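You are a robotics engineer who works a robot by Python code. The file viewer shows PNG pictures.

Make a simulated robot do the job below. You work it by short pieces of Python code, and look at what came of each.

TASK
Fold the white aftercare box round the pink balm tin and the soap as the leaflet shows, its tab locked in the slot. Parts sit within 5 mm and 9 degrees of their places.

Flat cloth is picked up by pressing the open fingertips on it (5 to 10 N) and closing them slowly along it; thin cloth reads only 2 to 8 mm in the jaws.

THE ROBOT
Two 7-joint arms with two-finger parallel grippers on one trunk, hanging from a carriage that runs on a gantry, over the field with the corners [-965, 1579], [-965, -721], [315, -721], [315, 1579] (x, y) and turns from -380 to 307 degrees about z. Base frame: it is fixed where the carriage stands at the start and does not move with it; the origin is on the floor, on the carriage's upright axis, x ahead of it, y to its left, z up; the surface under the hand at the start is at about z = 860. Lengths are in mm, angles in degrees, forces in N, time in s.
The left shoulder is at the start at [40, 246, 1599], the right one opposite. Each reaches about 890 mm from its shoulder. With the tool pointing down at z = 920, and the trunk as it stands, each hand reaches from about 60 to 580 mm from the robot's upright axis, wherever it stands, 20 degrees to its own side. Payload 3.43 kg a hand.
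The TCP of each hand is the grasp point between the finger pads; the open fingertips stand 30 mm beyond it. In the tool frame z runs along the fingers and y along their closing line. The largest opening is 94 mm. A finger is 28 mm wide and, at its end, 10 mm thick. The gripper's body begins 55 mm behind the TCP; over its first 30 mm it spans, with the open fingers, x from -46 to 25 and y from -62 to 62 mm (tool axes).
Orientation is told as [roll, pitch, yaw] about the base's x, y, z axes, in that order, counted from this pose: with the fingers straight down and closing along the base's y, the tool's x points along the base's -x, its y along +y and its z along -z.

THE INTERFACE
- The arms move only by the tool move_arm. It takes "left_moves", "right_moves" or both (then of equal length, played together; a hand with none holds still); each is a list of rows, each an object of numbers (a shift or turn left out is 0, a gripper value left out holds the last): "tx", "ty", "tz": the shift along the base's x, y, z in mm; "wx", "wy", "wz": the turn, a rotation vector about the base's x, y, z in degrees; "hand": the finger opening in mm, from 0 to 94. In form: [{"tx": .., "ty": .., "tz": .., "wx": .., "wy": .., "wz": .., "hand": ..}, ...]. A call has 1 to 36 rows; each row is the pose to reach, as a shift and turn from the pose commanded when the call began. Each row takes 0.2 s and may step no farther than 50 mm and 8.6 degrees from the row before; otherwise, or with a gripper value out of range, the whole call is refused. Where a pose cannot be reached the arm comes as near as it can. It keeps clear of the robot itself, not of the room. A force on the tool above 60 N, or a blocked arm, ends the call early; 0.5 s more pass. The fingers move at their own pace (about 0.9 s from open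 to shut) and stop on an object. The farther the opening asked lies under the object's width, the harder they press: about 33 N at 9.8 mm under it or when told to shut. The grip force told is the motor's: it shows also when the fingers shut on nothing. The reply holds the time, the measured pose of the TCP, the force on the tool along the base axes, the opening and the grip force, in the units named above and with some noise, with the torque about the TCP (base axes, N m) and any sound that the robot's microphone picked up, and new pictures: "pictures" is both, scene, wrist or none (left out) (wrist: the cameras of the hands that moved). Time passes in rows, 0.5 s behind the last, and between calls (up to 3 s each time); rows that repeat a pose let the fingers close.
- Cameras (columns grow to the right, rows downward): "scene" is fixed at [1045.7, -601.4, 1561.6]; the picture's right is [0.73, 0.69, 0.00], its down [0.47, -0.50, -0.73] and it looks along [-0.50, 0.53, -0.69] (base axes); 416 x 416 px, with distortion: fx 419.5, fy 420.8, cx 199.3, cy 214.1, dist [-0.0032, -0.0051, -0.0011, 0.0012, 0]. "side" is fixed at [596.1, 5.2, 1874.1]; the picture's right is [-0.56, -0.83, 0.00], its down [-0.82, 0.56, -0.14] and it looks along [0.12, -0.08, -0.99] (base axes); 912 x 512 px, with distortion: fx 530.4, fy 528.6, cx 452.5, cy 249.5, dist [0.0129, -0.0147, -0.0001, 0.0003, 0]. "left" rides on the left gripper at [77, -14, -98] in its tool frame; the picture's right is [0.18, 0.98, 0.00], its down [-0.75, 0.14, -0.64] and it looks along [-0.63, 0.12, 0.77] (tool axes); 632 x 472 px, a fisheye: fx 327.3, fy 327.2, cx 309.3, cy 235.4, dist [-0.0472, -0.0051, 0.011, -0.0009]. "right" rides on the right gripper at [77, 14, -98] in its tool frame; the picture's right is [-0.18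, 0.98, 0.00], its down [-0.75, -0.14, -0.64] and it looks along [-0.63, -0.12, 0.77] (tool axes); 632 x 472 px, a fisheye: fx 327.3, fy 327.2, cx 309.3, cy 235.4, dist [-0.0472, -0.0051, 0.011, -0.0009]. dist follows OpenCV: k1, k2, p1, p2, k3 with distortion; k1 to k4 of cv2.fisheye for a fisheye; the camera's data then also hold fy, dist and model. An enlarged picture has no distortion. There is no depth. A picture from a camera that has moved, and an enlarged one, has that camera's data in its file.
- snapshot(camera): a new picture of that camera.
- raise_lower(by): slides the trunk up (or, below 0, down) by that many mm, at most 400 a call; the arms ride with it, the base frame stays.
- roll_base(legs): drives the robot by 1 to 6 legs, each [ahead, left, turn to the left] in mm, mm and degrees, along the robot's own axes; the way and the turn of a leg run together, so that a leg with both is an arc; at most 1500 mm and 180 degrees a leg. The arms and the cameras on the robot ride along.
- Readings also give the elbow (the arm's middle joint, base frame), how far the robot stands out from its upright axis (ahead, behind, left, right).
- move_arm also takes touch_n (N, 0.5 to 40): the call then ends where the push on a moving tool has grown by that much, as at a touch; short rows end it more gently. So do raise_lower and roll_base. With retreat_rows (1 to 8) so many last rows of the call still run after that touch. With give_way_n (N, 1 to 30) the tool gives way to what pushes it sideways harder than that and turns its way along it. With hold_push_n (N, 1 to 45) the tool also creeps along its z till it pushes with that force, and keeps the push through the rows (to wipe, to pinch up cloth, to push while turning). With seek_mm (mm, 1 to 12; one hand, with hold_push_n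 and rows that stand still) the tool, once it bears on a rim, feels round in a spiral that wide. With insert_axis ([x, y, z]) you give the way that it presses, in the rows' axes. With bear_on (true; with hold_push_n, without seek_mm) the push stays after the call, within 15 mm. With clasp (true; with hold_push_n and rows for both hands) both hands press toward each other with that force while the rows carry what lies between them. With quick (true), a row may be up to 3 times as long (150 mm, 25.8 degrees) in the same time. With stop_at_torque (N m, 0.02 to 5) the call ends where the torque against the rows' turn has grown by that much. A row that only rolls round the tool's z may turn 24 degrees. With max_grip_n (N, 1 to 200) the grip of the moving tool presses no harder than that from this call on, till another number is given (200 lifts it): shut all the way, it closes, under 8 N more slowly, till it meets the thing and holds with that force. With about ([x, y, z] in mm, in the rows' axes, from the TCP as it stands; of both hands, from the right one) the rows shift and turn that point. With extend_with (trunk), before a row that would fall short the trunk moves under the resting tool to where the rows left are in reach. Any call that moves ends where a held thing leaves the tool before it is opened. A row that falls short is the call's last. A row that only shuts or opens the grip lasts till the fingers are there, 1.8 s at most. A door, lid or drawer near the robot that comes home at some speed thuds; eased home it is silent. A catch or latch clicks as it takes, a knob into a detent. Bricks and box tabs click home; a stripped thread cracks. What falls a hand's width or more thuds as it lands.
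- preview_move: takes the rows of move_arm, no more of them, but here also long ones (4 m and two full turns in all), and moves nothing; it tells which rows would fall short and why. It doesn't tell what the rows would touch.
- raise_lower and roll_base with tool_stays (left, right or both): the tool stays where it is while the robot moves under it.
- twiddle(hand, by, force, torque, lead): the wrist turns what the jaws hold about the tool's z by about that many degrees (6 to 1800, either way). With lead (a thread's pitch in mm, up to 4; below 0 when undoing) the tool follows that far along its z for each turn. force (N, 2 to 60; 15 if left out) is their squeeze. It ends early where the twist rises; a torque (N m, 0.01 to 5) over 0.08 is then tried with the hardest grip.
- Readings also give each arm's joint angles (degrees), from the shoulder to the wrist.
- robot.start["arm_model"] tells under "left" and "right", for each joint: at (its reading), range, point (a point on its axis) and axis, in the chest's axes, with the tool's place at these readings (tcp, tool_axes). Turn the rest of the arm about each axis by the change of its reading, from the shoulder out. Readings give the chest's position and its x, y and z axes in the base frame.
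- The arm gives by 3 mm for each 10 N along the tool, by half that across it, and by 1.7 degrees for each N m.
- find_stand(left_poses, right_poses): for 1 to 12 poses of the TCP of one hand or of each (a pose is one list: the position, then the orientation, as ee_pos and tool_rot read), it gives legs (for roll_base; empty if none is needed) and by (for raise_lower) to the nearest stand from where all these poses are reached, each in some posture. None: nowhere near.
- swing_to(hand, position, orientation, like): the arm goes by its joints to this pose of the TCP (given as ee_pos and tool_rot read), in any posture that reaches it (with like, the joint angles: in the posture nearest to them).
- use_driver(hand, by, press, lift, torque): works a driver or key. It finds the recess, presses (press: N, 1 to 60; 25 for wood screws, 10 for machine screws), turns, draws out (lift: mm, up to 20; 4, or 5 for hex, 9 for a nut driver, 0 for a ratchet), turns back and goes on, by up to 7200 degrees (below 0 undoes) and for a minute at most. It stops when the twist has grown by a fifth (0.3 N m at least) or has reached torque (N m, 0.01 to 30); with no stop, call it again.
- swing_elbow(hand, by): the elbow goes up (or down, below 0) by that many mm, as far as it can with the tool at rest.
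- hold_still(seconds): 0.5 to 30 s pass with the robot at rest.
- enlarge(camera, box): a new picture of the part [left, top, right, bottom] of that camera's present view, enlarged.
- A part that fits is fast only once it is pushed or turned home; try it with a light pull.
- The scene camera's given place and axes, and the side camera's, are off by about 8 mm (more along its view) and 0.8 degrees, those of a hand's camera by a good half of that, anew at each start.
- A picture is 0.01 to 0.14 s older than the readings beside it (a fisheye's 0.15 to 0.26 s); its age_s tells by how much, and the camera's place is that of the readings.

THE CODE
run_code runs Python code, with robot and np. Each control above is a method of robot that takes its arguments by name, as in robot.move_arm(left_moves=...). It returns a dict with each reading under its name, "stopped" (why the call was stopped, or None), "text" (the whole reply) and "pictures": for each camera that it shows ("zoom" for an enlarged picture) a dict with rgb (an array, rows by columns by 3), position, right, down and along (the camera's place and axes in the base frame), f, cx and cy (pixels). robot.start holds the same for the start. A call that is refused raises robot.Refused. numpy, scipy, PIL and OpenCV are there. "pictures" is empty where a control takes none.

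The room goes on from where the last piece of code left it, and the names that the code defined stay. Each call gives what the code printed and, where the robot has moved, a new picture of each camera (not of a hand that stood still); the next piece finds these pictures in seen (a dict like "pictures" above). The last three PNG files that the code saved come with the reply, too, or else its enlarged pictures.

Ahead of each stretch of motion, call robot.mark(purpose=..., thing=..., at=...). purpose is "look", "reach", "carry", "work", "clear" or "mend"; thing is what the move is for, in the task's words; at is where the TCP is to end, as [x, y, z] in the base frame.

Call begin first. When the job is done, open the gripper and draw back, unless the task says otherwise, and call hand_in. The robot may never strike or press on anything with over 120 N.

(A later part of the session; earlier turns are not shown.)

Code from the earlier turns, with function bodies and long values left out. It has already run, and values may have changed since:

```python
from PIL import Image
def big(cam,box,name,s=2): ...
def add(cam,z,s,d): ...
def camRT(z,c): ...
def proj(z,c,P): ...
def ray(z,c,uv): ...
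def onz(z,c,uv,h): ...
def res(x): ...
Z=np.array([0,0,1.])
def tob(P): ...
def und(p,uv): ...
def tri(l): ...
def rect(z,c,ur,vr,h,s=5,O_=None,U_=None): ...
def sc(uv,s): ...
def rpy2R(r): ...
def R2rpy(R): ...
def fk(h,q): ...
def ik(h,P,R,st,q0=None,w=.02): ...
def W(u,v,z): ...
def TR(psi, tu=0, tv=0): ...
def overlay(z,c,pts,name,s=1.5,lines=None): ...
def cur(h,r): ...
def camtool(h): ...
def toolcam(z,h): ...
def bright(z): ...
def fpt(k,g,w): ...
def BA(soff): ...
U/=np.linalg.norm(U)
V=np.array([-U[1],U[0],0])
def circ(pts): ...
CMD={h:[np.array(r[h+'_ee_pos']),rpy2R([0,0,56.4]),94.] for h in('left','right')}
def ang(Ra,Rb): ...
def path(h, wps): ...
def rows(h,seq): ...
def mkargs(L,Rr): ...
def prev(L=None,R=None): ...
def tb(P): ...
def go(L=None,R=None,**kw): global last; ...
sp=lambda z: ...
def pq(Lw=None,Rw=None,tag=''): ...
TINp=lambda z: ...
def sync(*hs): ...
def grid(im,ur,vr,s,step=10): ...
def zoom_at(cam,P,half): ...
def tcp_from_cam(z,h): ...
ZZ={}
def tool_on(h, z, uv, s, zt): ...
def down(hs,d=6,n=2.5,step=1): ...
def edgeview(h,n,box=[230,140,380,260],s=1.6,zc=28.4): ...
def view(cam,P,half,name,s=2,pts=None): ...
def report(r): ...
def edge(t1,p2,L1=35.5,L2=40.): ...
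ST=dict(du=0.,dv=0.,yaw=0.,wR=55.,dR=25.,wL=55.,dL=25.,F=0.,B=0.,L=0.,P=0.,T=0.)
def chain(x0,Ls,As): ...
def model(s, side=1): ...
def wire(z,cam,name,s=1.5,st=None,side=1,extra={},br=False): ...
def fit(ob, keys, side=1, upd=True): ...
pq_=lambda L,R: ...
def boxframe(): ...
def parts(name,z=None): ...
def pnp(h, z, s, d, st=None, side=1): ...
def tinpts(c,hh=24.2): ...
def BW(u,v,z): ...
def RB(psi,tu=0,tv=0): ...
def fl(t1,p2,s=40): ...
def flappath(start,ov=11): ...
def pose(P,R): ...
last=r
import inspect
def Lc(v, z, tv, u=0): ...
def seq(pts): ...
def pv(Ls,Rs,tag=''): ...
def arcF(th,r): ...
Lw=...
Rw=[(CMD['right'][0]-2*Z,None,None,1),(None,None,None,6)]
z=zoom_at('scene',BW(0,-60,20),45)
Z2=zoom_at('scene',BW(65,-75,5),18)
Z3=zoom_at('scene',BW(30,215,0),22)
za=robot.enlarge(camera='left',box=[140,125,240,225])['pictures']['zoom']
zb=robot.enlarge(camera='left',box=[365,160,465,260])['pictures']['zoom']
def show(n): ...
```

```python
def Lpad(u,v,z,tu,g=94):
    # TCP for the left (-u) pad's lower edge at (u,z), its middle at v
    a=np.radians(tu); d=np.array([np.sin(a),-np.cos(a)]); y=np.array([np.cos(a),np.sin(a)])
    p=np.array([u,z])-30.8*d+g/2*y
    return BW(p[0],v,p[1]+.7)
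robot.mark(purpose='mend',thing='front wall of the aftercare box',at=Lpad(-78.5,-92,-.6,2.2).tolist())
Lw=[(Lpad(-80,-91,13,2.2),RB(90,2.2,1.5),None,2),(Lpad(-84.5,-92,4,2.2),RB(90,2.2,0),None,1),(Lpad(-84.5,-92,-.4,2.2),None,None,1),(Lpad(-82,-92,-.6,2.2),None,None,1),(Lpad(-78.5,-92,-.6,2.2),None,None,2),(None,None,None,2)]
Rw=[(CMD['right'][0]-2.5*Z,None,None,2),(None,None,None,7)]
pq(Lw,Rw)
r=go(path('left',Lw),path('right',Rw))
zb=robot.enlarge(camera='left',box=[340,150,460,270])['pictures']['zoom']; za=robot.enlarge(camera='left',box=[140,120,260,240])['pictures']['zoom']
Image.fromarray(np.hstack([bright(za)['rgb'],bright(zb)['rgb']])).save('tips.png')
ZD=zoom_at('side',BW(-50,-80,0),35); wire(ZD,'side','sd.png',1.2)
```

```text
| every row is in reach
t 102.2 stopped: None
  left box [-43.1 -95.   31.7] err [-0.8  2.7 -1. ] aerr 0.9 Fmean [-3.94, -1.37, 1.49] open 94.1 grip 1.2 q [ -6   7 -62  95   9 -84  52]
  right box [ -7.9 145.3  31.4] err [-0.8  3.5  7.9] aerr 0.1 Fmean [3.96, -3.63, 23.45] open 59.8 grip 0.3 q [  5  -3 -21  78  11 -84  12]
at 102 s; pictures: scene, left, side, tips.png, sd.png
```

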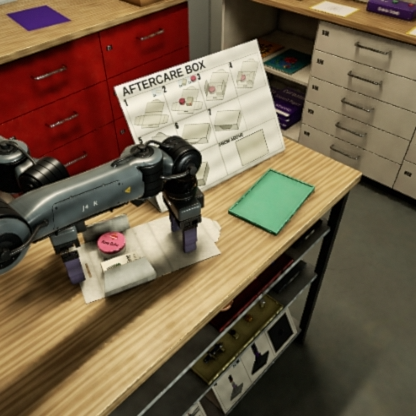

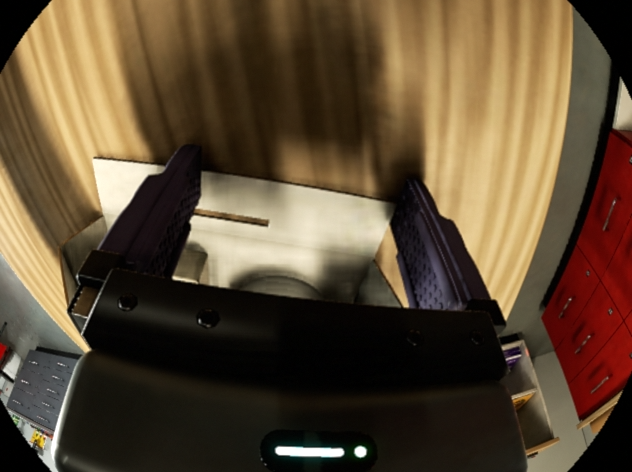

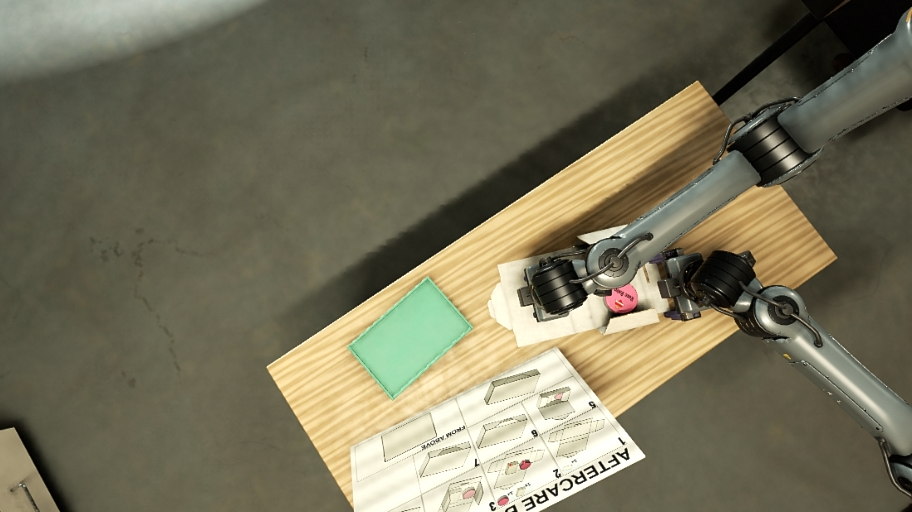

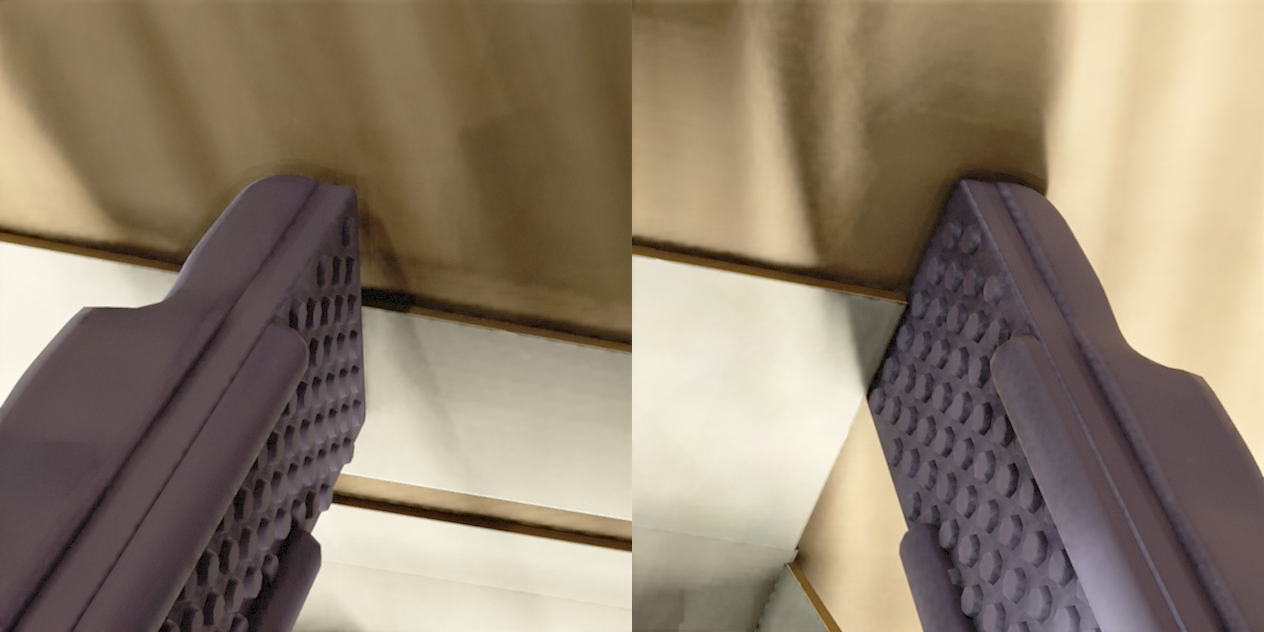

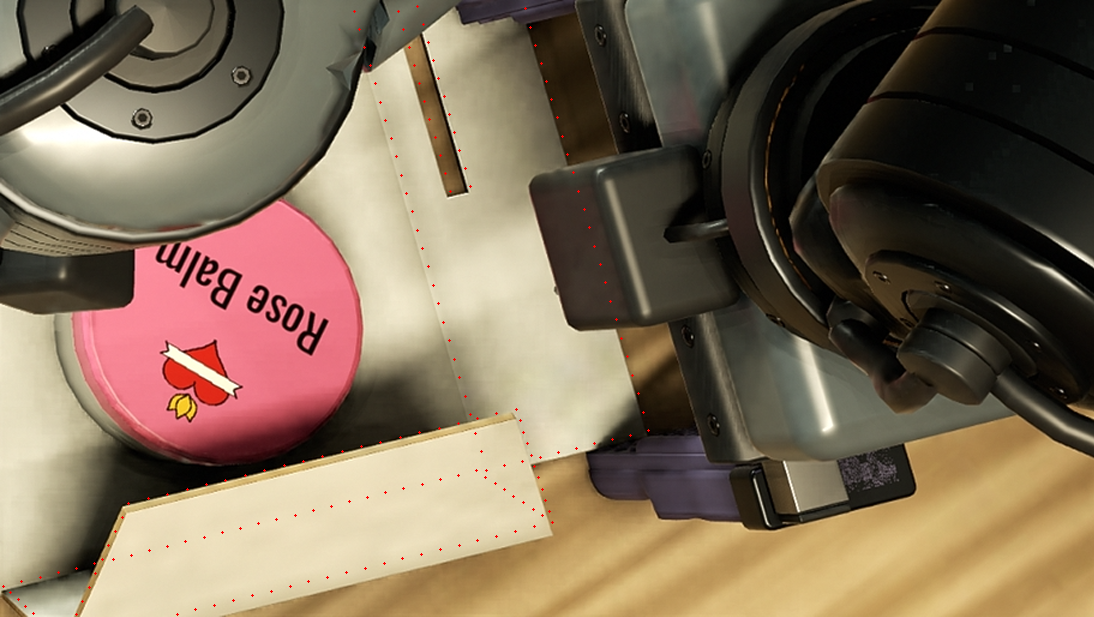

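```python
robot.mark(purpose='work',thing='front wall of the aftercare box',at=Lpad(-76,-73,31,4).tolist())
def crn(th): a=np.radians(th); return (-55.4-36.6*np.cos(a), -.6+36.6*np.sin(a))
Lw=[(Lpad(u,*crn(th),2.2),None,None,1) for th,u in [(1.5,-78.2),(4,-77.9),(7,-77.7),(10,-77.5)]]+[(None,None,None,2)]
r=go(path('left',Lw))
zb=robot.enlarge(camera='left',box=[340,150,460,270])['pictures']['zoom']; za=robot.enlarge(camera='left',box=[140,120,260,240])['pictures']['zoom']
Image.fromarray(np.hstack([bright(za)['rgb'],bright(zb)['rgb']])).save('tips.png')
Z2=zoom_at('scene',BW(65,-75,5),18); wire(Z2,'scene','sc.png',1.6)
```

```text
t 103.6 stopped: None
  left box [-43.4 -96.6  38.8] err [-2.2  0.6 -0.3] aerr 0.7 Fmean [-4.66, -0.77, -0.77] open 94.1 grip 1.3 q [ -6   7 -62  96   9 -85  53]
  right box [ -7.9 145.7  31.4] err [-0.9  3.9  7.9] aerr 0.2 Fmean [4.41, -3.14, 23.06] open 59.8 grip 0.4 q [  5  -3 -21  78  11 -84  12]
at 104 s; pictures: scene, left, side, tips.png, sc.png
```

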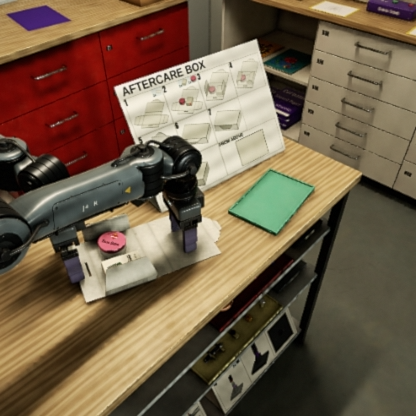

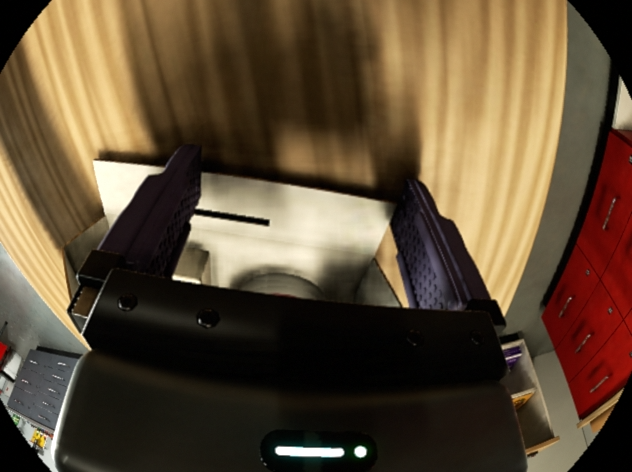

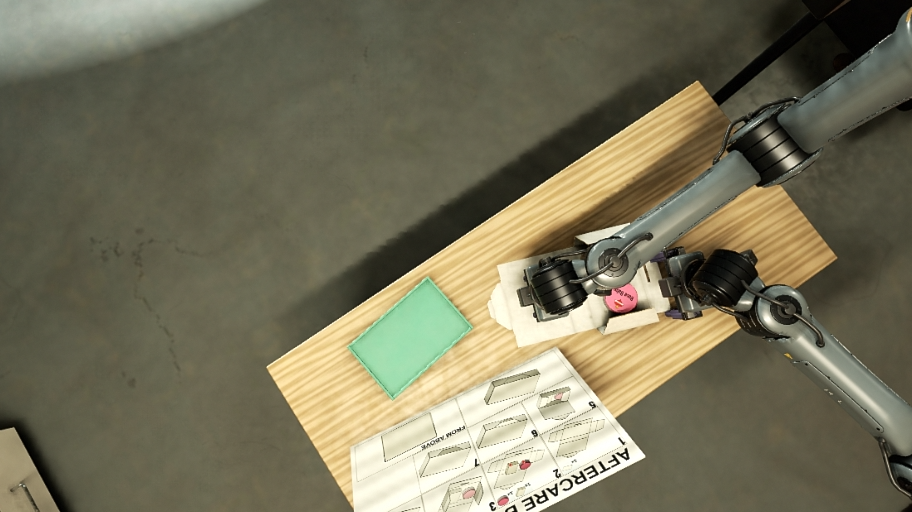

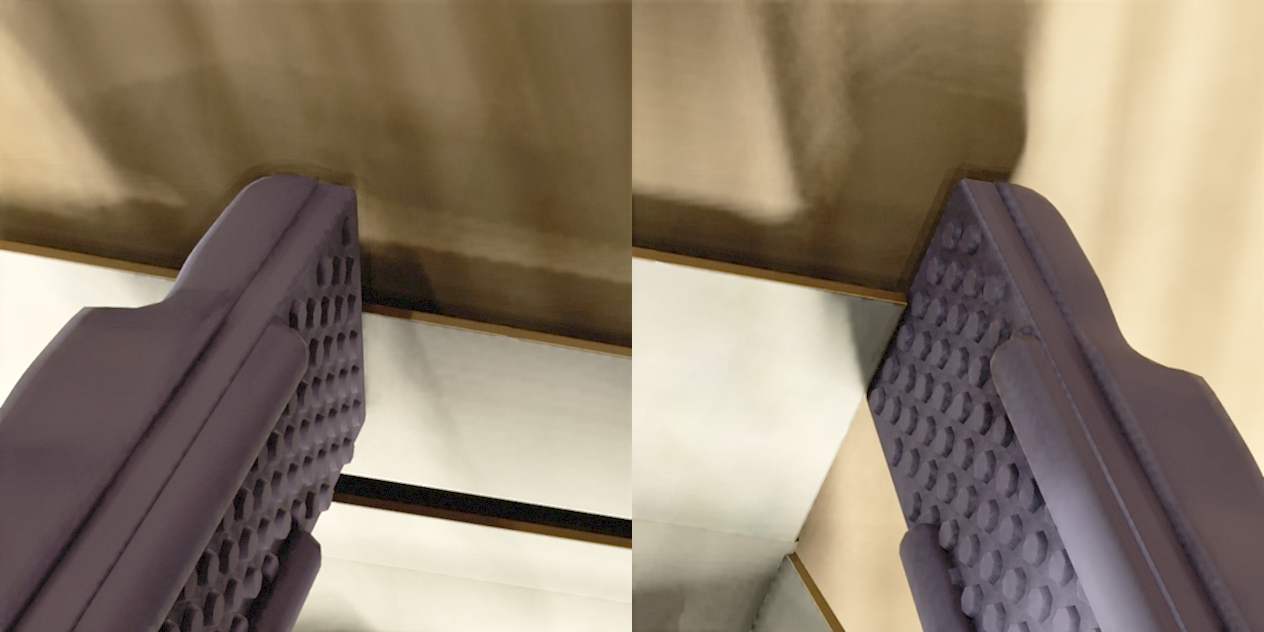

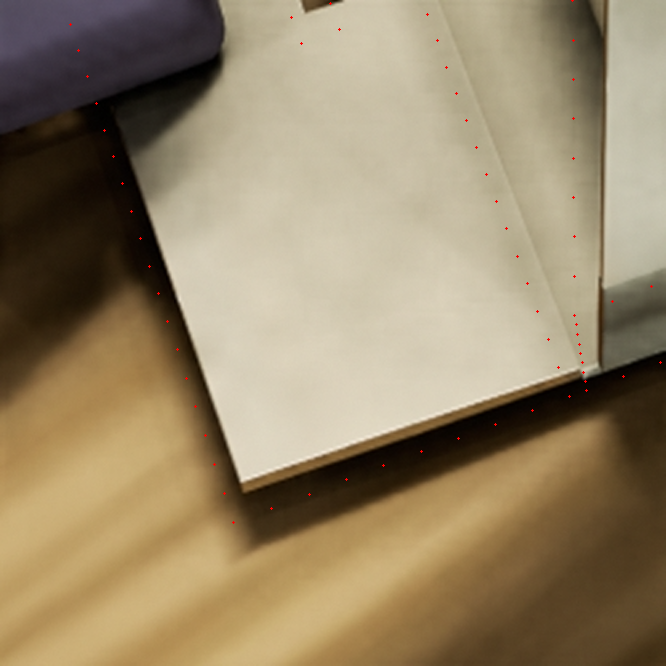

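```python
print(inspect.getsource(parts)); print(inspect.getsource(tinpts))
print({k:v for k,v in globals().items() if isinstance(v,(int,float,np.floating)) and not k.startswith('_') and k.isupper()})
def Rc(u,v,z,tv,tu=0):
    # TCP for the middle of the fingertip's lowest edge at (u,v,z)
    R=RB(90,tu,tv); s=1 if tv>0 else (-1 if tv<0 else 0)
    return BW(u,v,z+.4)-30.8*R[:,2]-s*14*R[:,0]
Lstart=(Lc(-89.5,-1,-1),RB(90,0,-1),94)
Larc=[Lstart,(Lc(*arcF(20,33),1),RB(90,0,1),94),(Lc(*arcF(46,32),10),RB(90,0,10),94),(Lc(-61,25,22),RB(90,0,22),94),(Lc(-46.6,24,30),RB(90,0,30),94)]
for tv,tu,v in [(0,0,15),(-15,0,15),(-25,0,15),(-35,0,15),(-25,0,25)]:
    Rs=[(CMD['right'][0]+40*Z,RB(90),60),(Rc(0,v,25,tv,tu),RB(90,tu,tv),60)]
    pv([tuple(CMD['left'])]*2+Larc,Rs,f'R tv{tv} v{v}')
```

```text
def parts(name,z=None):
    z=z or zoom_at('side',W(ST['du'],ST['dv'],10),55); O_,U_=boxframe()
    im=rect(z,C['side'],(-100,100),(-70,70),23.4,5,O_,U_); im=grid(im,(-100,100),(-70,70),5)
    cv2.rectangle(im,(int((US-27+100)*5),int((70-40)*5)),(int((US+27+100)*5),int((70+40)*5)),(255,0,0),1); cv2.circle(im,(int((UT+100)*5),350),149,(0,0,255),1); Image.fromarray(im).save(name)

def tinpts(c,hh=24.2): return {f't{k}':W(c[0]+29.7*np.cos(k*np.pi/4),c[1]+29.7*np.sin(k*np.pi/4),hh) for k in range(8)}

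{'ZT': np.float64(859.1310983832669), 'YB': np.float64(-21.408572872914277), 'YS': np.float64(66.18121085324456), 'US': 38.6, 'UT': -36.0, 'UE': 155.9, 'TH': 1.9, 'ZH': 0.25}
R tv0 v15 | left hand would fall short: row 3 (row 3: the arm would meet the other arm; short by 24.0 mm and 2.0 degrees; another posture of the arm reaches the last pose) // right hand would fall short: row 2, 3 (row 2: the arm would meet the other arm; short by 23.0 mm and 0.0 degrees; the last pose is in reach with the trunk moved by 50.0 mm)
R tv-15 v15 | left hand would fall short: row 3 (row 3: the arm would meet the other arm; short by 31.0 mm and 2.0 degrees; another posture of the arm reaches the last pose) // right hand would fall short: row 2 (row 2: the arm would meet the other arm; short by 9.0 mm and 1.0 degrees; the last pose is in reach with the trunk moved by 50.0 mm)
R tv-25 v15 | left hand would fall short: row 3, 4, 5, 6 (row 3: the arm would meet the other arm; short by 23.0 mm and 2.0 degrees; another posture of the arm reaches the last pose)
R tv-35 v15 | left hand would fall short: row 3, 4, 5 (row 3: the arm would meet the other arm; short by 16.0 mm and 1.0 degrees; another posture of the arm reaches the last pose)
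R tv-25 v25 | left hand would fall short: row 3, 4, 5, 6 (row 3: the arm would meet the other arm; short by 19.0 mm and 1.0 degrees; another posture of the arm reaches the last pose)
at 104 s; pictures: scene, side
```

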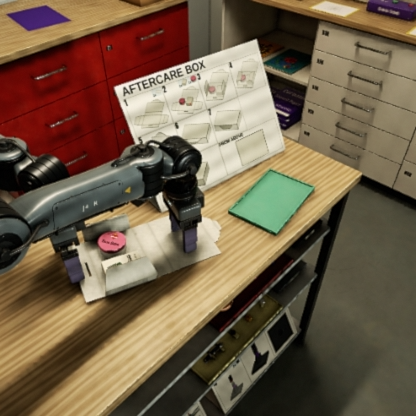

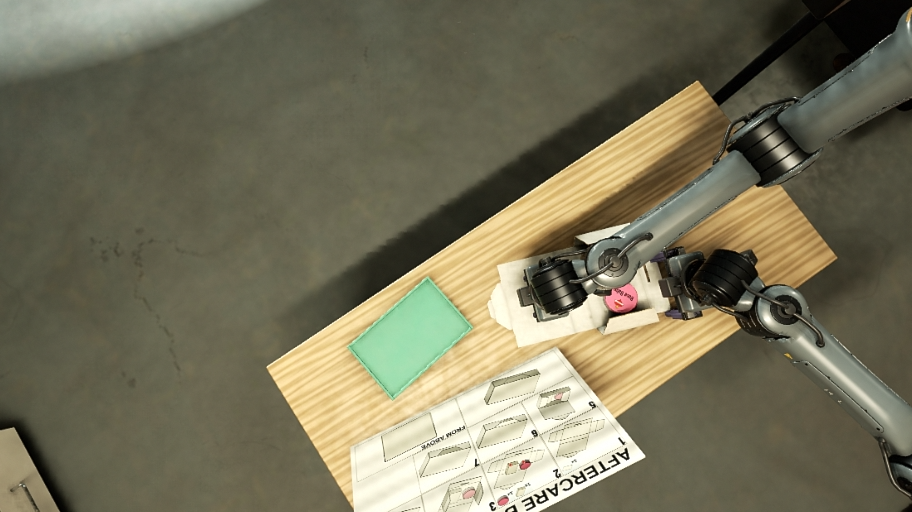

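```python
for uL in (-25,-40):
  Larc=[(Lc(-95,0,-1,uL),RB(90,0,-1),60),(Lc(-89.5,-1,-1,uL),RB(90,0,-1),60),(Lc(*arcF(20,33),1,uL),RB(90,0,1),60),(Lc(*arcF(46,32),10,uL),RB(90,0,10),60),(Lc(-61,25,22,uL),RB(90,0,22),60),(Lc(-46.6,24,30,uL),RB(90,0,30),60)]
  for tv,tu,v in [(-20,0,15),(-30,0,15),(-40,0,15)]:
    Rs=[(CMD['right'][0]+40*Z,RB(90),60),(Rc(0,v,25,tv,tu),RB(90,tu,tv),60)]
    pv([tuple(CMD['left'])]+Larc,Rs,f'uL{uL} R tv{tv} v{v}')
stn=(311.6,-538.8,69.9,1480)
for h,P,R in [('right',Rc(0,15,25,-25),RB(90,0,-25)),('left',Lc(-89.5,-1,-1),RB(90,0,-1))]:
    q,e,pts=ik(h,P,R,stn,np.array(last[h+'_joint angles'])); print(h,np.round(q),e); print(np.round([tb(p) for p in pts]))
```

```text
uL-25 R tv-20 v15 | every row is in reach
uL-25 R tv-30 v15 | every row is in reach
uL-25 R tv-40 v15 | every row is in reach
uL-40 R tv-20 v15 | every row is in reach
uL-40 R tv-30 v15 | every row is in reach
uL-40 R tv-40 v15 | every row is in reach
right [  -5.   -7.  -17.   89.   -0. -110.   19.] 0.0073930033366177575
[[  79. -251.  621.]
 [ 152. -249.  621.]
 [ 141. -258.  520.]
 [ 104. -249.  284.]
 [  13.   16.  236.]
 [ -11.   90.  231.]
 [ -11.   67.  182.]]
left [ -2.   3. -64.  89.  -9. -86.  72.] 0.01182531034452657
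[[-267. -259.  621.]
 [-340. -260.  621.]
 [-346. -264.  520.]
 [-332. -258.  281.]
 [ -83. -129.  227.]
 [  -9. -105.  221.]
 [  -9. -106.  166.]]
at 104 s; pictures: scene, side
```

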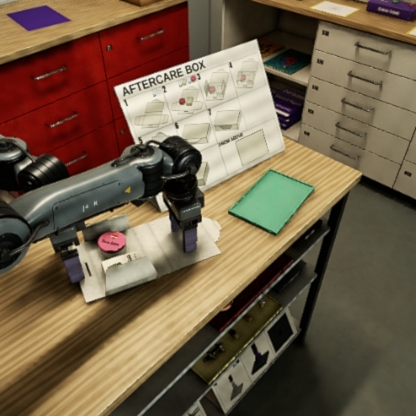

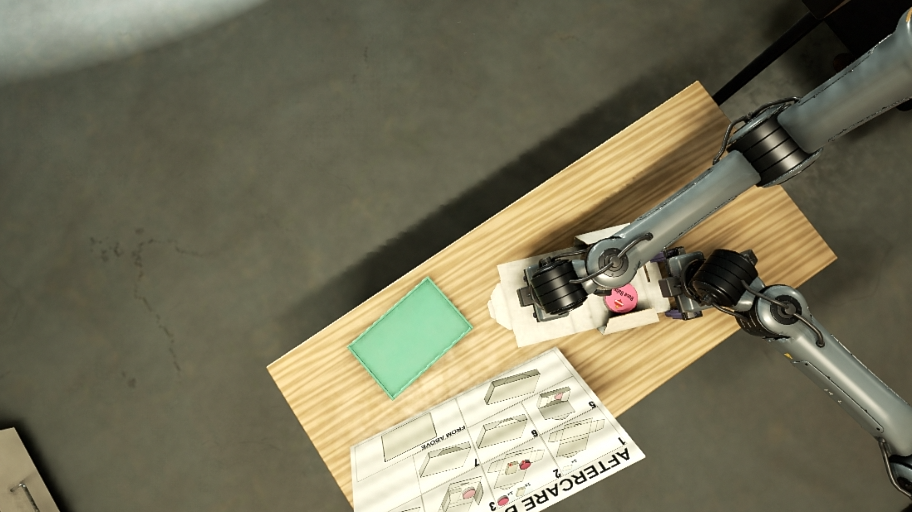

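```python
uL=-25
robot.mark(purpose='mend',thing='front wall of the aftercare box',at=Lc(-89.3,-1.2,-1,uL).tolist())
Lw=[(Lpad(-78.5,*crn(4),2.2),None,None,1),(Lpad(-81,*crn(1.5),2.2),None,None,1),(Lpad(-84,-96,3,2.2),None,None,1),(Lpad(-80,-114,6,1.2),RB(90,1.2,-.5),94,2),
    (Lc(-99,4,-1,uL),RB(90,0,-1),60,3),(Lc(-96,1,-1,uL),None,None,3),(Lc(-94,-1.1,-1,uL),None,None,2),(Lc(-92.5,-1.2,-1,uL),None,None,1),(Lc(-89.3,-1.2,-1,uL),None,None,2),(None,None,None,2)]
RG=RB(90,-.6,-22)
Rw=[(None,None,None,2),(BW(5,150,40),None,None,1),(BW(3,110,66),RB(90,0,-6),None,2),(Rc(1,22,35,-22,-.6),RG,None,4),(Rc(1,15,26,-22,-.6),None,None,2),(Rc(1,14.2,16.5,-22,-.6),None,None,3),(None,None,None,4)]
pq(Lw,Rw)
```

```text
| every row is in reach
at 104 s; pictures: scene, side
```

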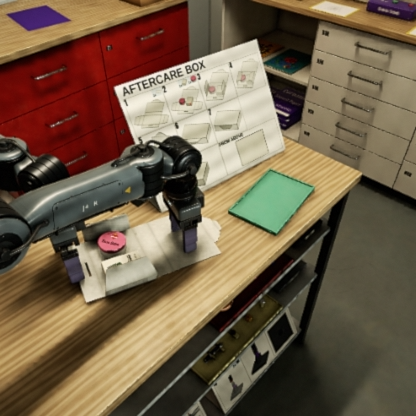

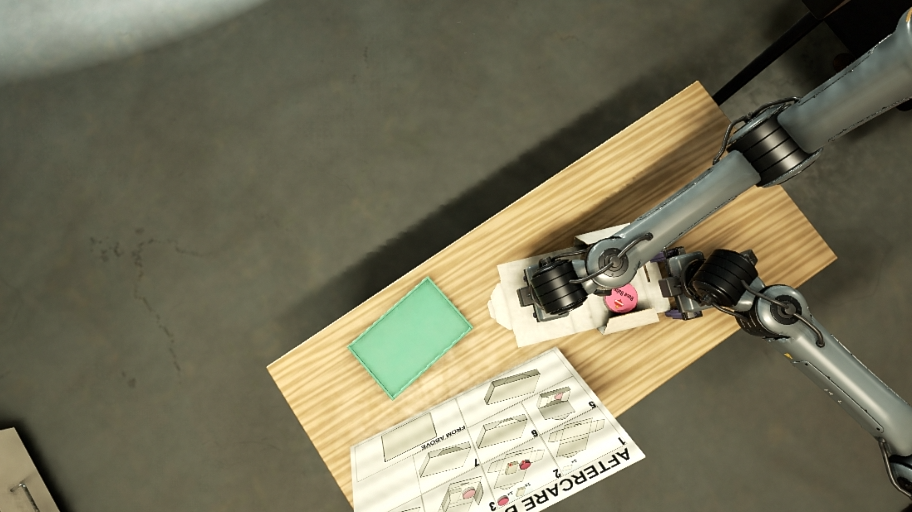

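```python
r=go(path('left',Lw),path('right',Rw))
edgeview('left','el.png',box=[170,130,430,270],s=1.2)
z=zoom_at('scene',BW(0,-30,20),50); ZS=z; wire(z,'scene','sc.png',1.8)
```

```text
t 107.8 stopped: None
  left box [ -33.1 -109.    31.1] err [ 1.3 -0.6  0.5] aerr 0.2 Fmean [-0.69, -5.23, 5.49] open 59.7 grip 0.1 q [ -5   6 -65  93  10 -86  54]
  right box [-8.9  9.  60.5] err [0.4 1.7 9.8] aerr 0.2 Fmean [0.98, -4.67, 30.26] open 59.6 grip 0.0 q [  -7   -6  -16   92   -3 -108   20]
left [ -31.9 -110.9   30.8]
at 108 s; pictures: scene, right, left, side, el.png, sc.png
```

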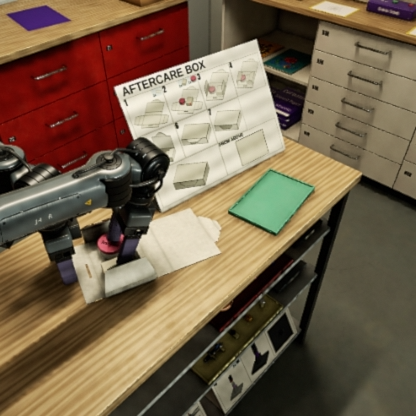

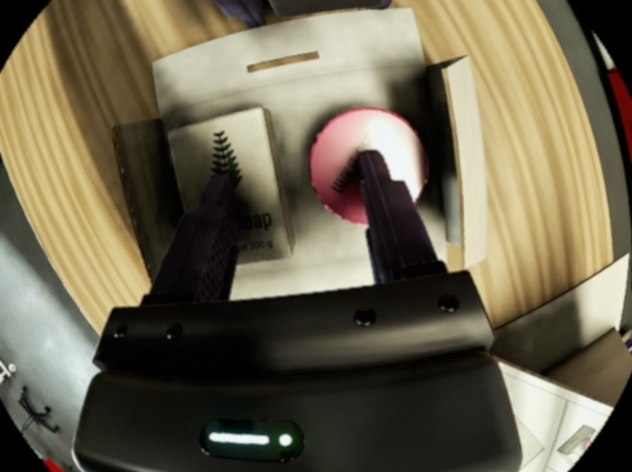

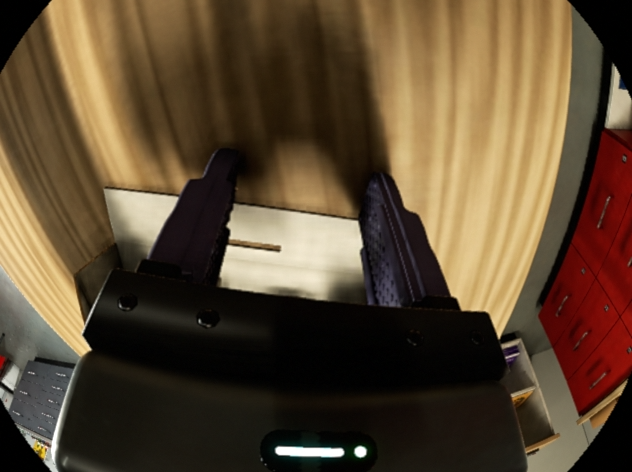

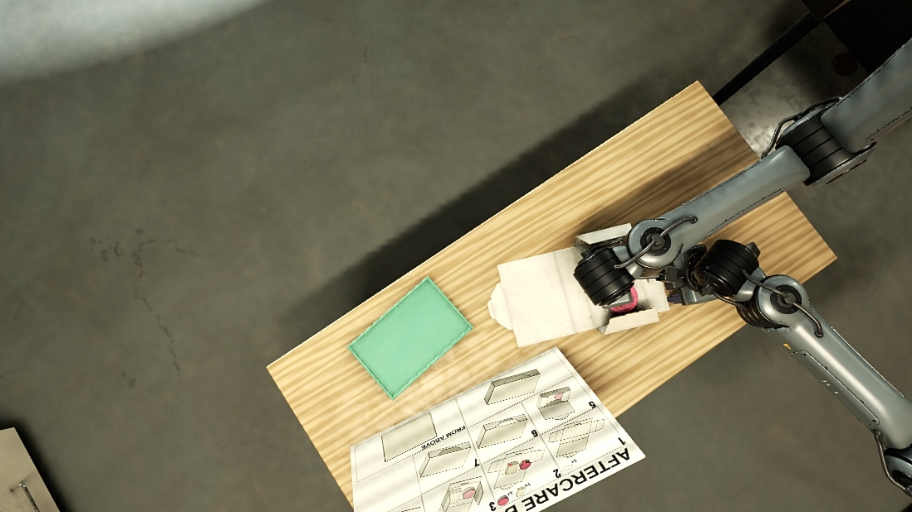

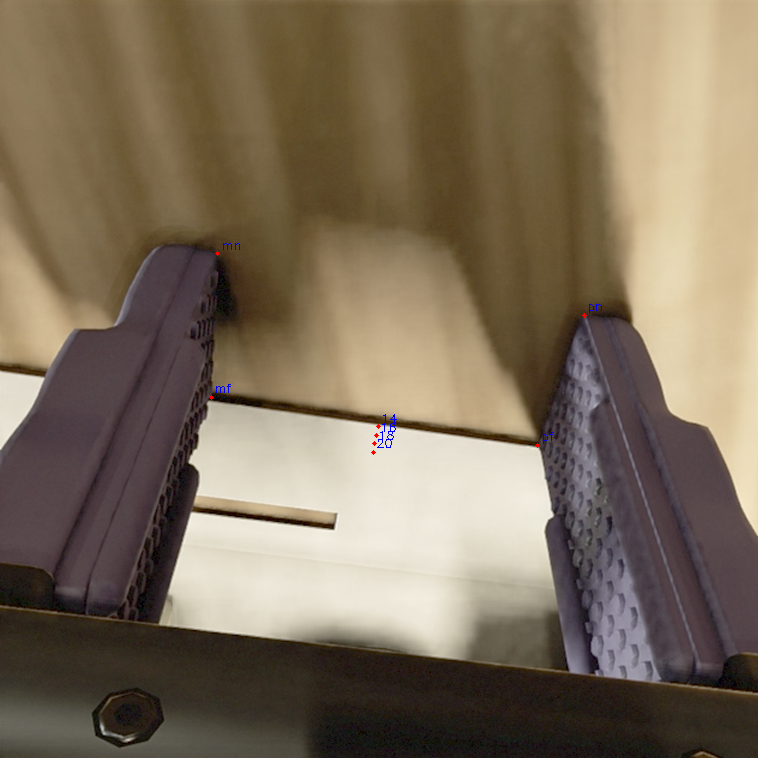

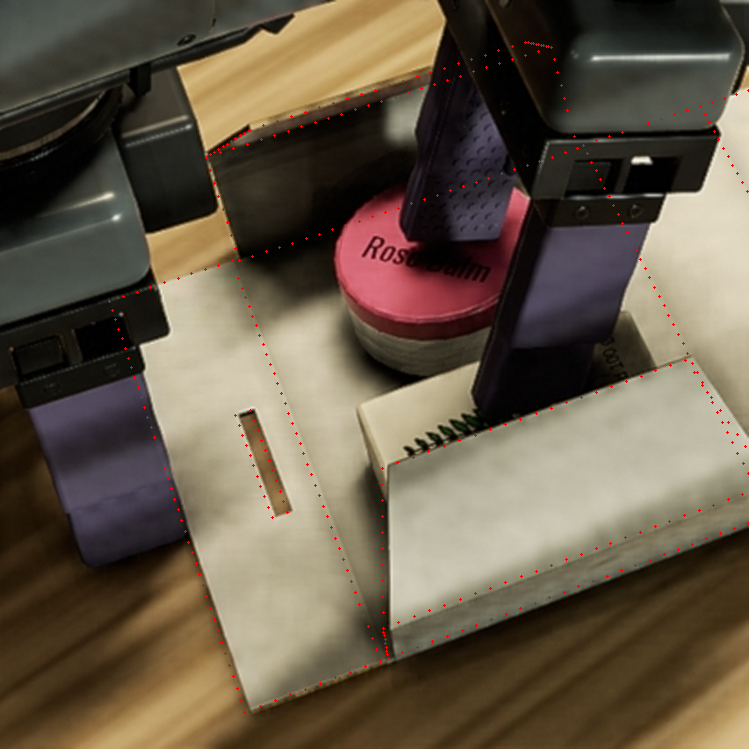

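```python
robot.mark(purpose='work',thing='front wall of the aftercare box',at=Lc(-46.6,24,25,uL).tolist())
Lw=[(Lc(*arcF(th,r),tv,uL),RB(90,0,tv),None,1) for th,r,tv in [(1,33.5,-1),(5,33.1,-1),(11,32.9,-1),(18,32.8,0),(25,32.8,1)]]+[(None,None,None,2)]
Rw=[(CMD['right'][0]+1.5*Z,None,None,1),(None,None,None,6)]
r=go(path('left',Lw),path('right',Rw))
z=zoom_at('scene',BW(20,-65,15),35); ZS=z; wire(z,'scene','sc.png',1.8,st=dict(ST,F=25))
```

```text
t 109.3 stopped: None
  left box [ -34.  -104.2   45. ] err [0.4 1.2 0.5] aerr 0.6 Fmean [-0.44, 0.1, 0.14] open 60.2 grip 0.1 q [ -2   8 -68  96  12 -87  56]
  right box [-9.   9.2 60.5] err [0.3 1.8 8.3] aerr 0.2 Fmean [1.46, -5.32, 26.37] open 59.6 grip 0.1 q [  -7   -6  -16   92   -3 -108   20]
at 109 s; pictures: scene, left, side, sc.png
```

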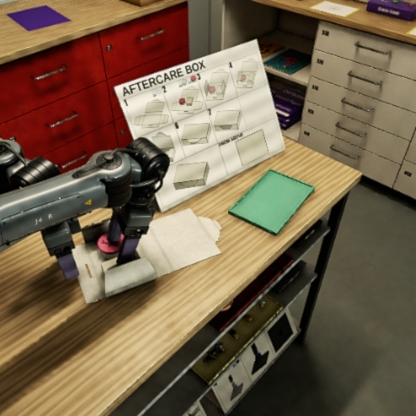

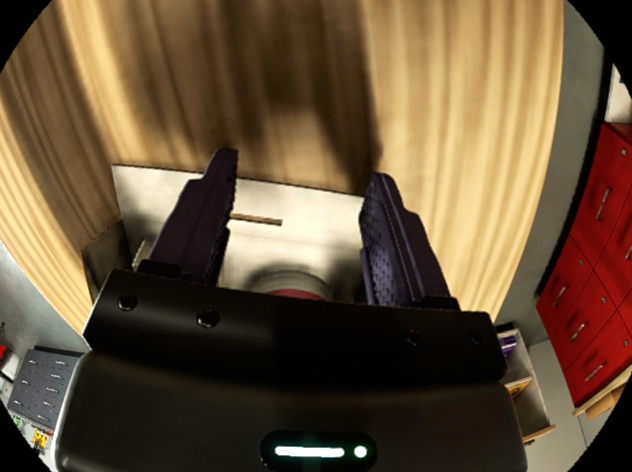

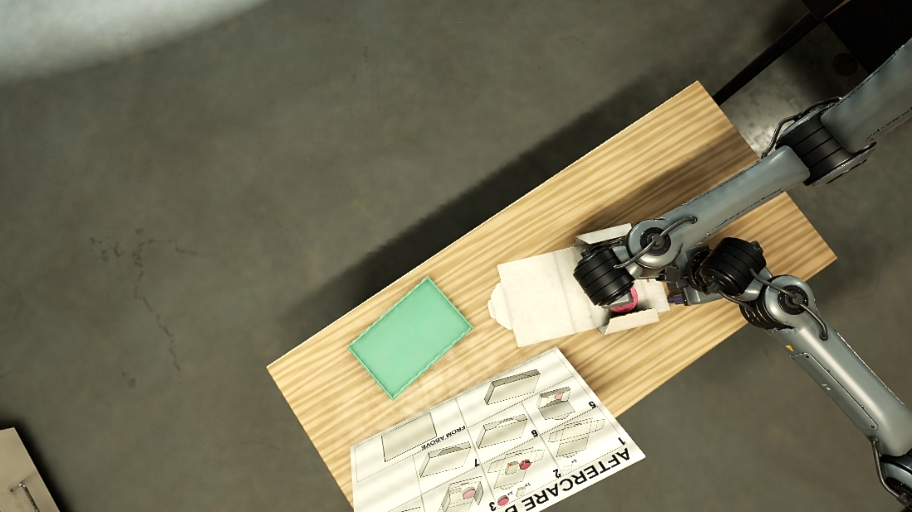

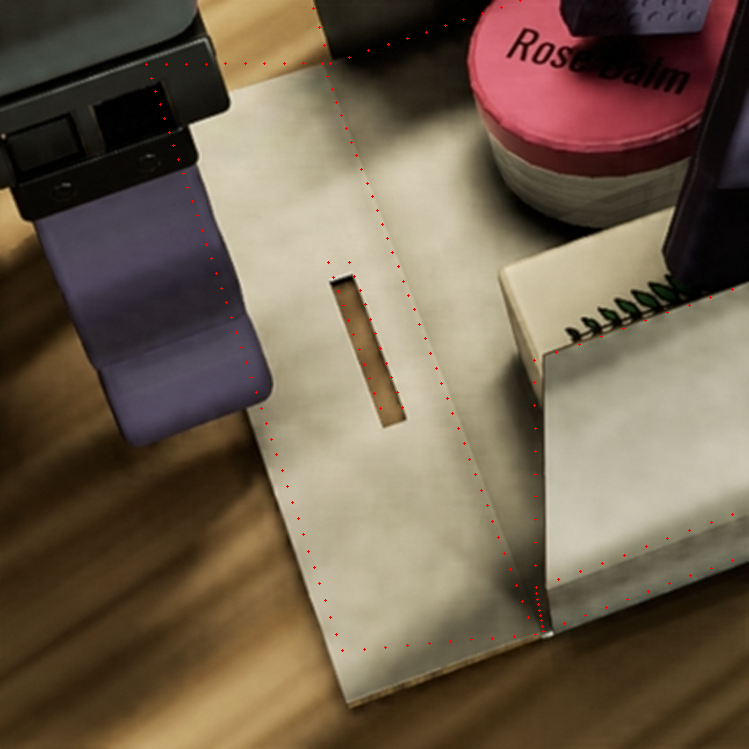

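```python
def Lpad(u,v,z,tu,g=94,tv=0):
    R=RB(90,tu,tv); y=R[:,1]*np.sign(R[:,1]@U)
    return BW(u,v,z+.7)-30.8*R[:,2]+g/2*y
g_=76; tu_=2.6
Lw=[(Lpad(-78,-91,11,tu_,g_),RB(90,tu_,0),g_,3),(Lpad(-85,-92,4,tu_,g_),None,None,2),(Lpad(-85,-92,-.3,tu_,g_),None,None,1),(Lpad(-82,-92,-.6,tu_,g_),None,None,1),(Lpad(-77.5,-92,-.6,tu_,g_),None,None,2),(None,None,None,2)]
up=[(Lpad(-76.5,*crn(th),tu_,g_,tv),RB(90,tu_,tv),None,1) for th,tv in[(5,0),(12,0),(20,0),(30,2),(40,5),(50,9),(60,13),(70,17)]]
pq(Lw+up,[(None,None,None,19)])
```

```text
| every row is in reach
at 109 s; pictures: scene, side
```

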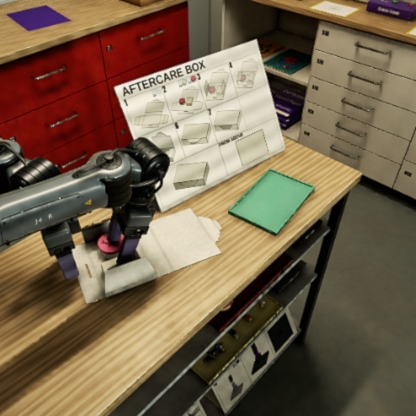

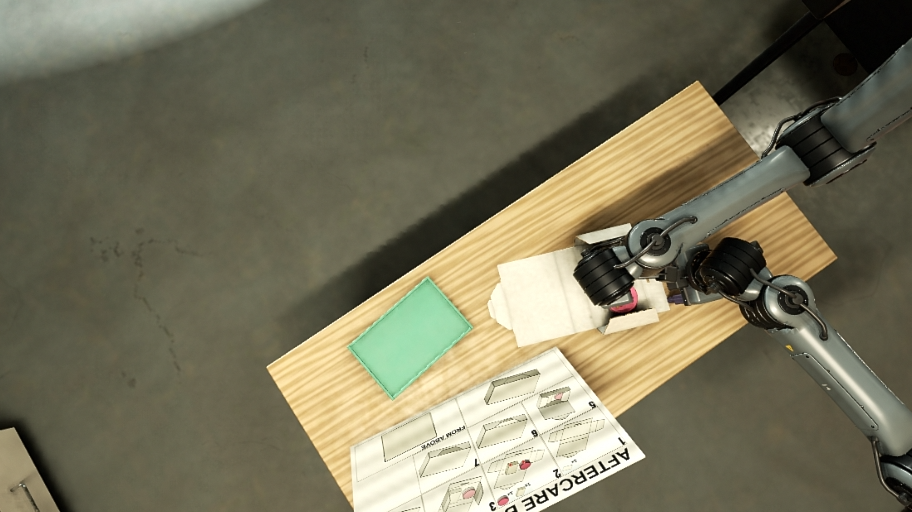

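```python
p=tool_on('left',ZZ['left'],(336,514),1.2,28.4); print(p)
off=-p[1]-4.7; print('box further to +u by',off)
off=float(np.clip(off,0,2.5))*.8
robot.mark(purpose='mend',thing='front wall of the aftercare box',at=Lpad(-77.5+off,-92,-.6,tu_,g_).tolist())
Lw=[(Lpad(-78,-91,11,tu_,g_),RB(90,tu_,0),g_,3),(Lpad(-84,-92,4,tu_,g_),None,None,2),(Lpad(-84,-92,-.3,tu_,g_),None,None,1),(Lpad(-81.5+off,-92,-.6,tu_,g_),None,None,1),(Lpad(-77.5+off,-92,-.6,tu_,g_),None,None,2),(None,None,None,2)]
r=go(path('left',Lw))
def tips():
    zb=robot.enlarge(camera='left',box=[320,150,440,270])['pictures']['zoom']; za=robot.enlarge(camera='left',box=[160,120,280,240])['pictures']['zoom']
    Image.fromarray(np.hstack([bright(za)['rgb'],bright(zb)['rgb']])).save('tips.png')
tips()
```

```text
[-36.8  -4.8  28.4]
box further to +u by 0.05186999759852284
t 111.6 stopped: None
  left box [-51.6 -95.8  32.5] err [-1.2  2.  -0.1] aerr 1.0 Fmean [-3.7, 1.02, 1.27] open 76.7 grip 2.5 q [ -6   8 -61  96  10 -84  52]
  right box [-9.   9.2 60.5] err [0.3 1.8 8.3] aerr 0.3 Fmean [2.16, -5.04, 26.15] open 59.6 grip 0.1 q [  -7   -6  -16   92   -3 -108   20]
at 112 s; pictures: scene, left, side, tips.png
```

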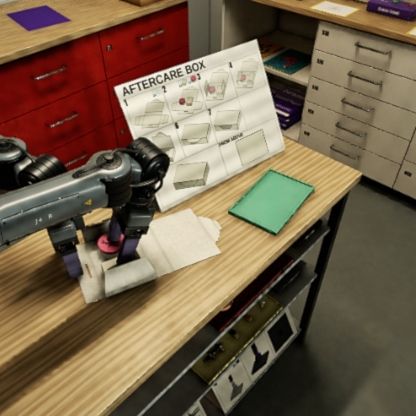

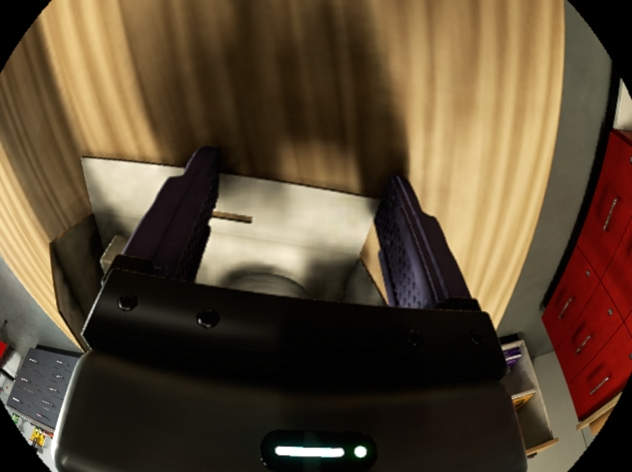

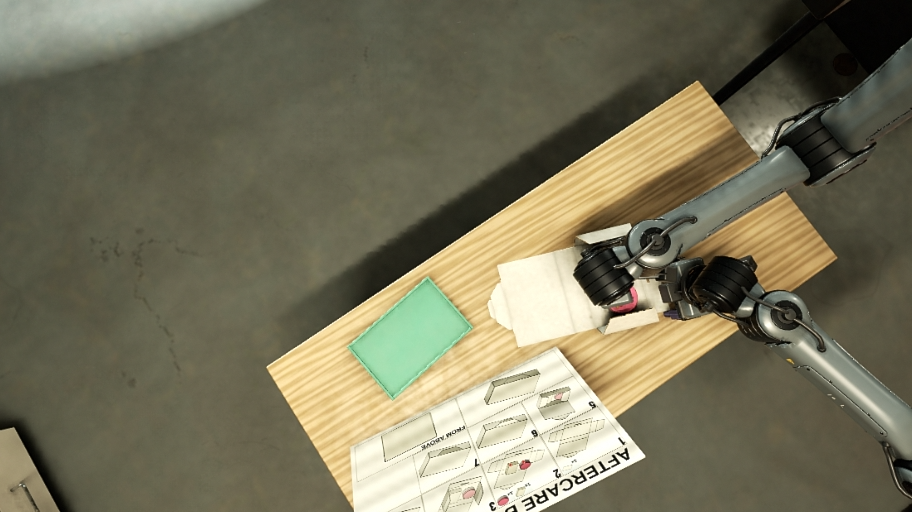

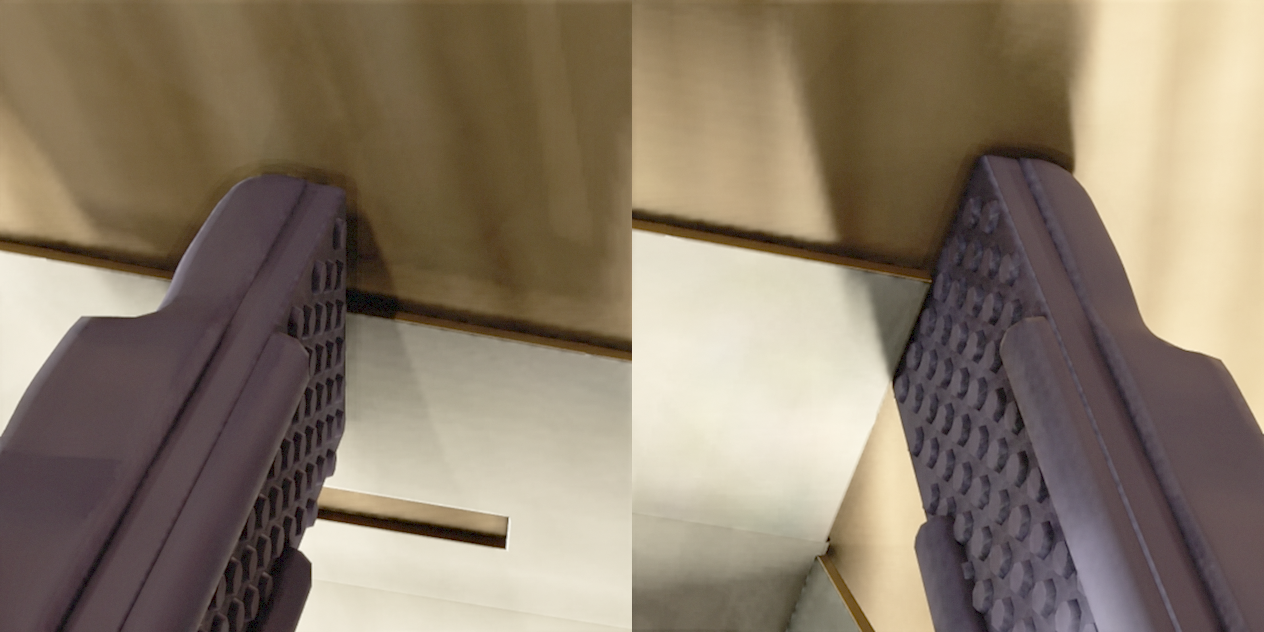

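```python
robot.mark(purpose='work',thing='front wall of the aftercare box',at=Lpad(-74.5,*crn(60),tu_,g_,13).tolist())
Lw=[(Lpad(u,*crn(th),tu_,g_),None,None,1) for th,u in [(0,-76.2),(.5,-75.2),(2,-75),(4,-74.9),(6.5,-74.8)]]+[(None,None,None,2)]
r=go(path('left',Lw)); tips()
Z2=zoom_at('scene',BW(65,-75,5),18); wire(Z2,'scene','sc.png',1.6)
```

```text
t 113.5 stopped: None
  left box [-48.3 -96.1  37.2] err [-0.6  1.4  0.4] aerr 0.7 Fmean [-0.14, -0.01, 0.04] open 75.9 grip 0.1 q [ -6   8 -61  96  10 -85  52]
  right box [-8.9  9.3 60.5] err [0.4 2.  8.3] aerr 0.3 Fmean [0.54, -4.94, 26.0] open 59.6 grip 0.0 q [  -7   -6  -16   92   -3 -108   20]
at 114 s; pictures: scene, left, side, tips.png, sc.png
```

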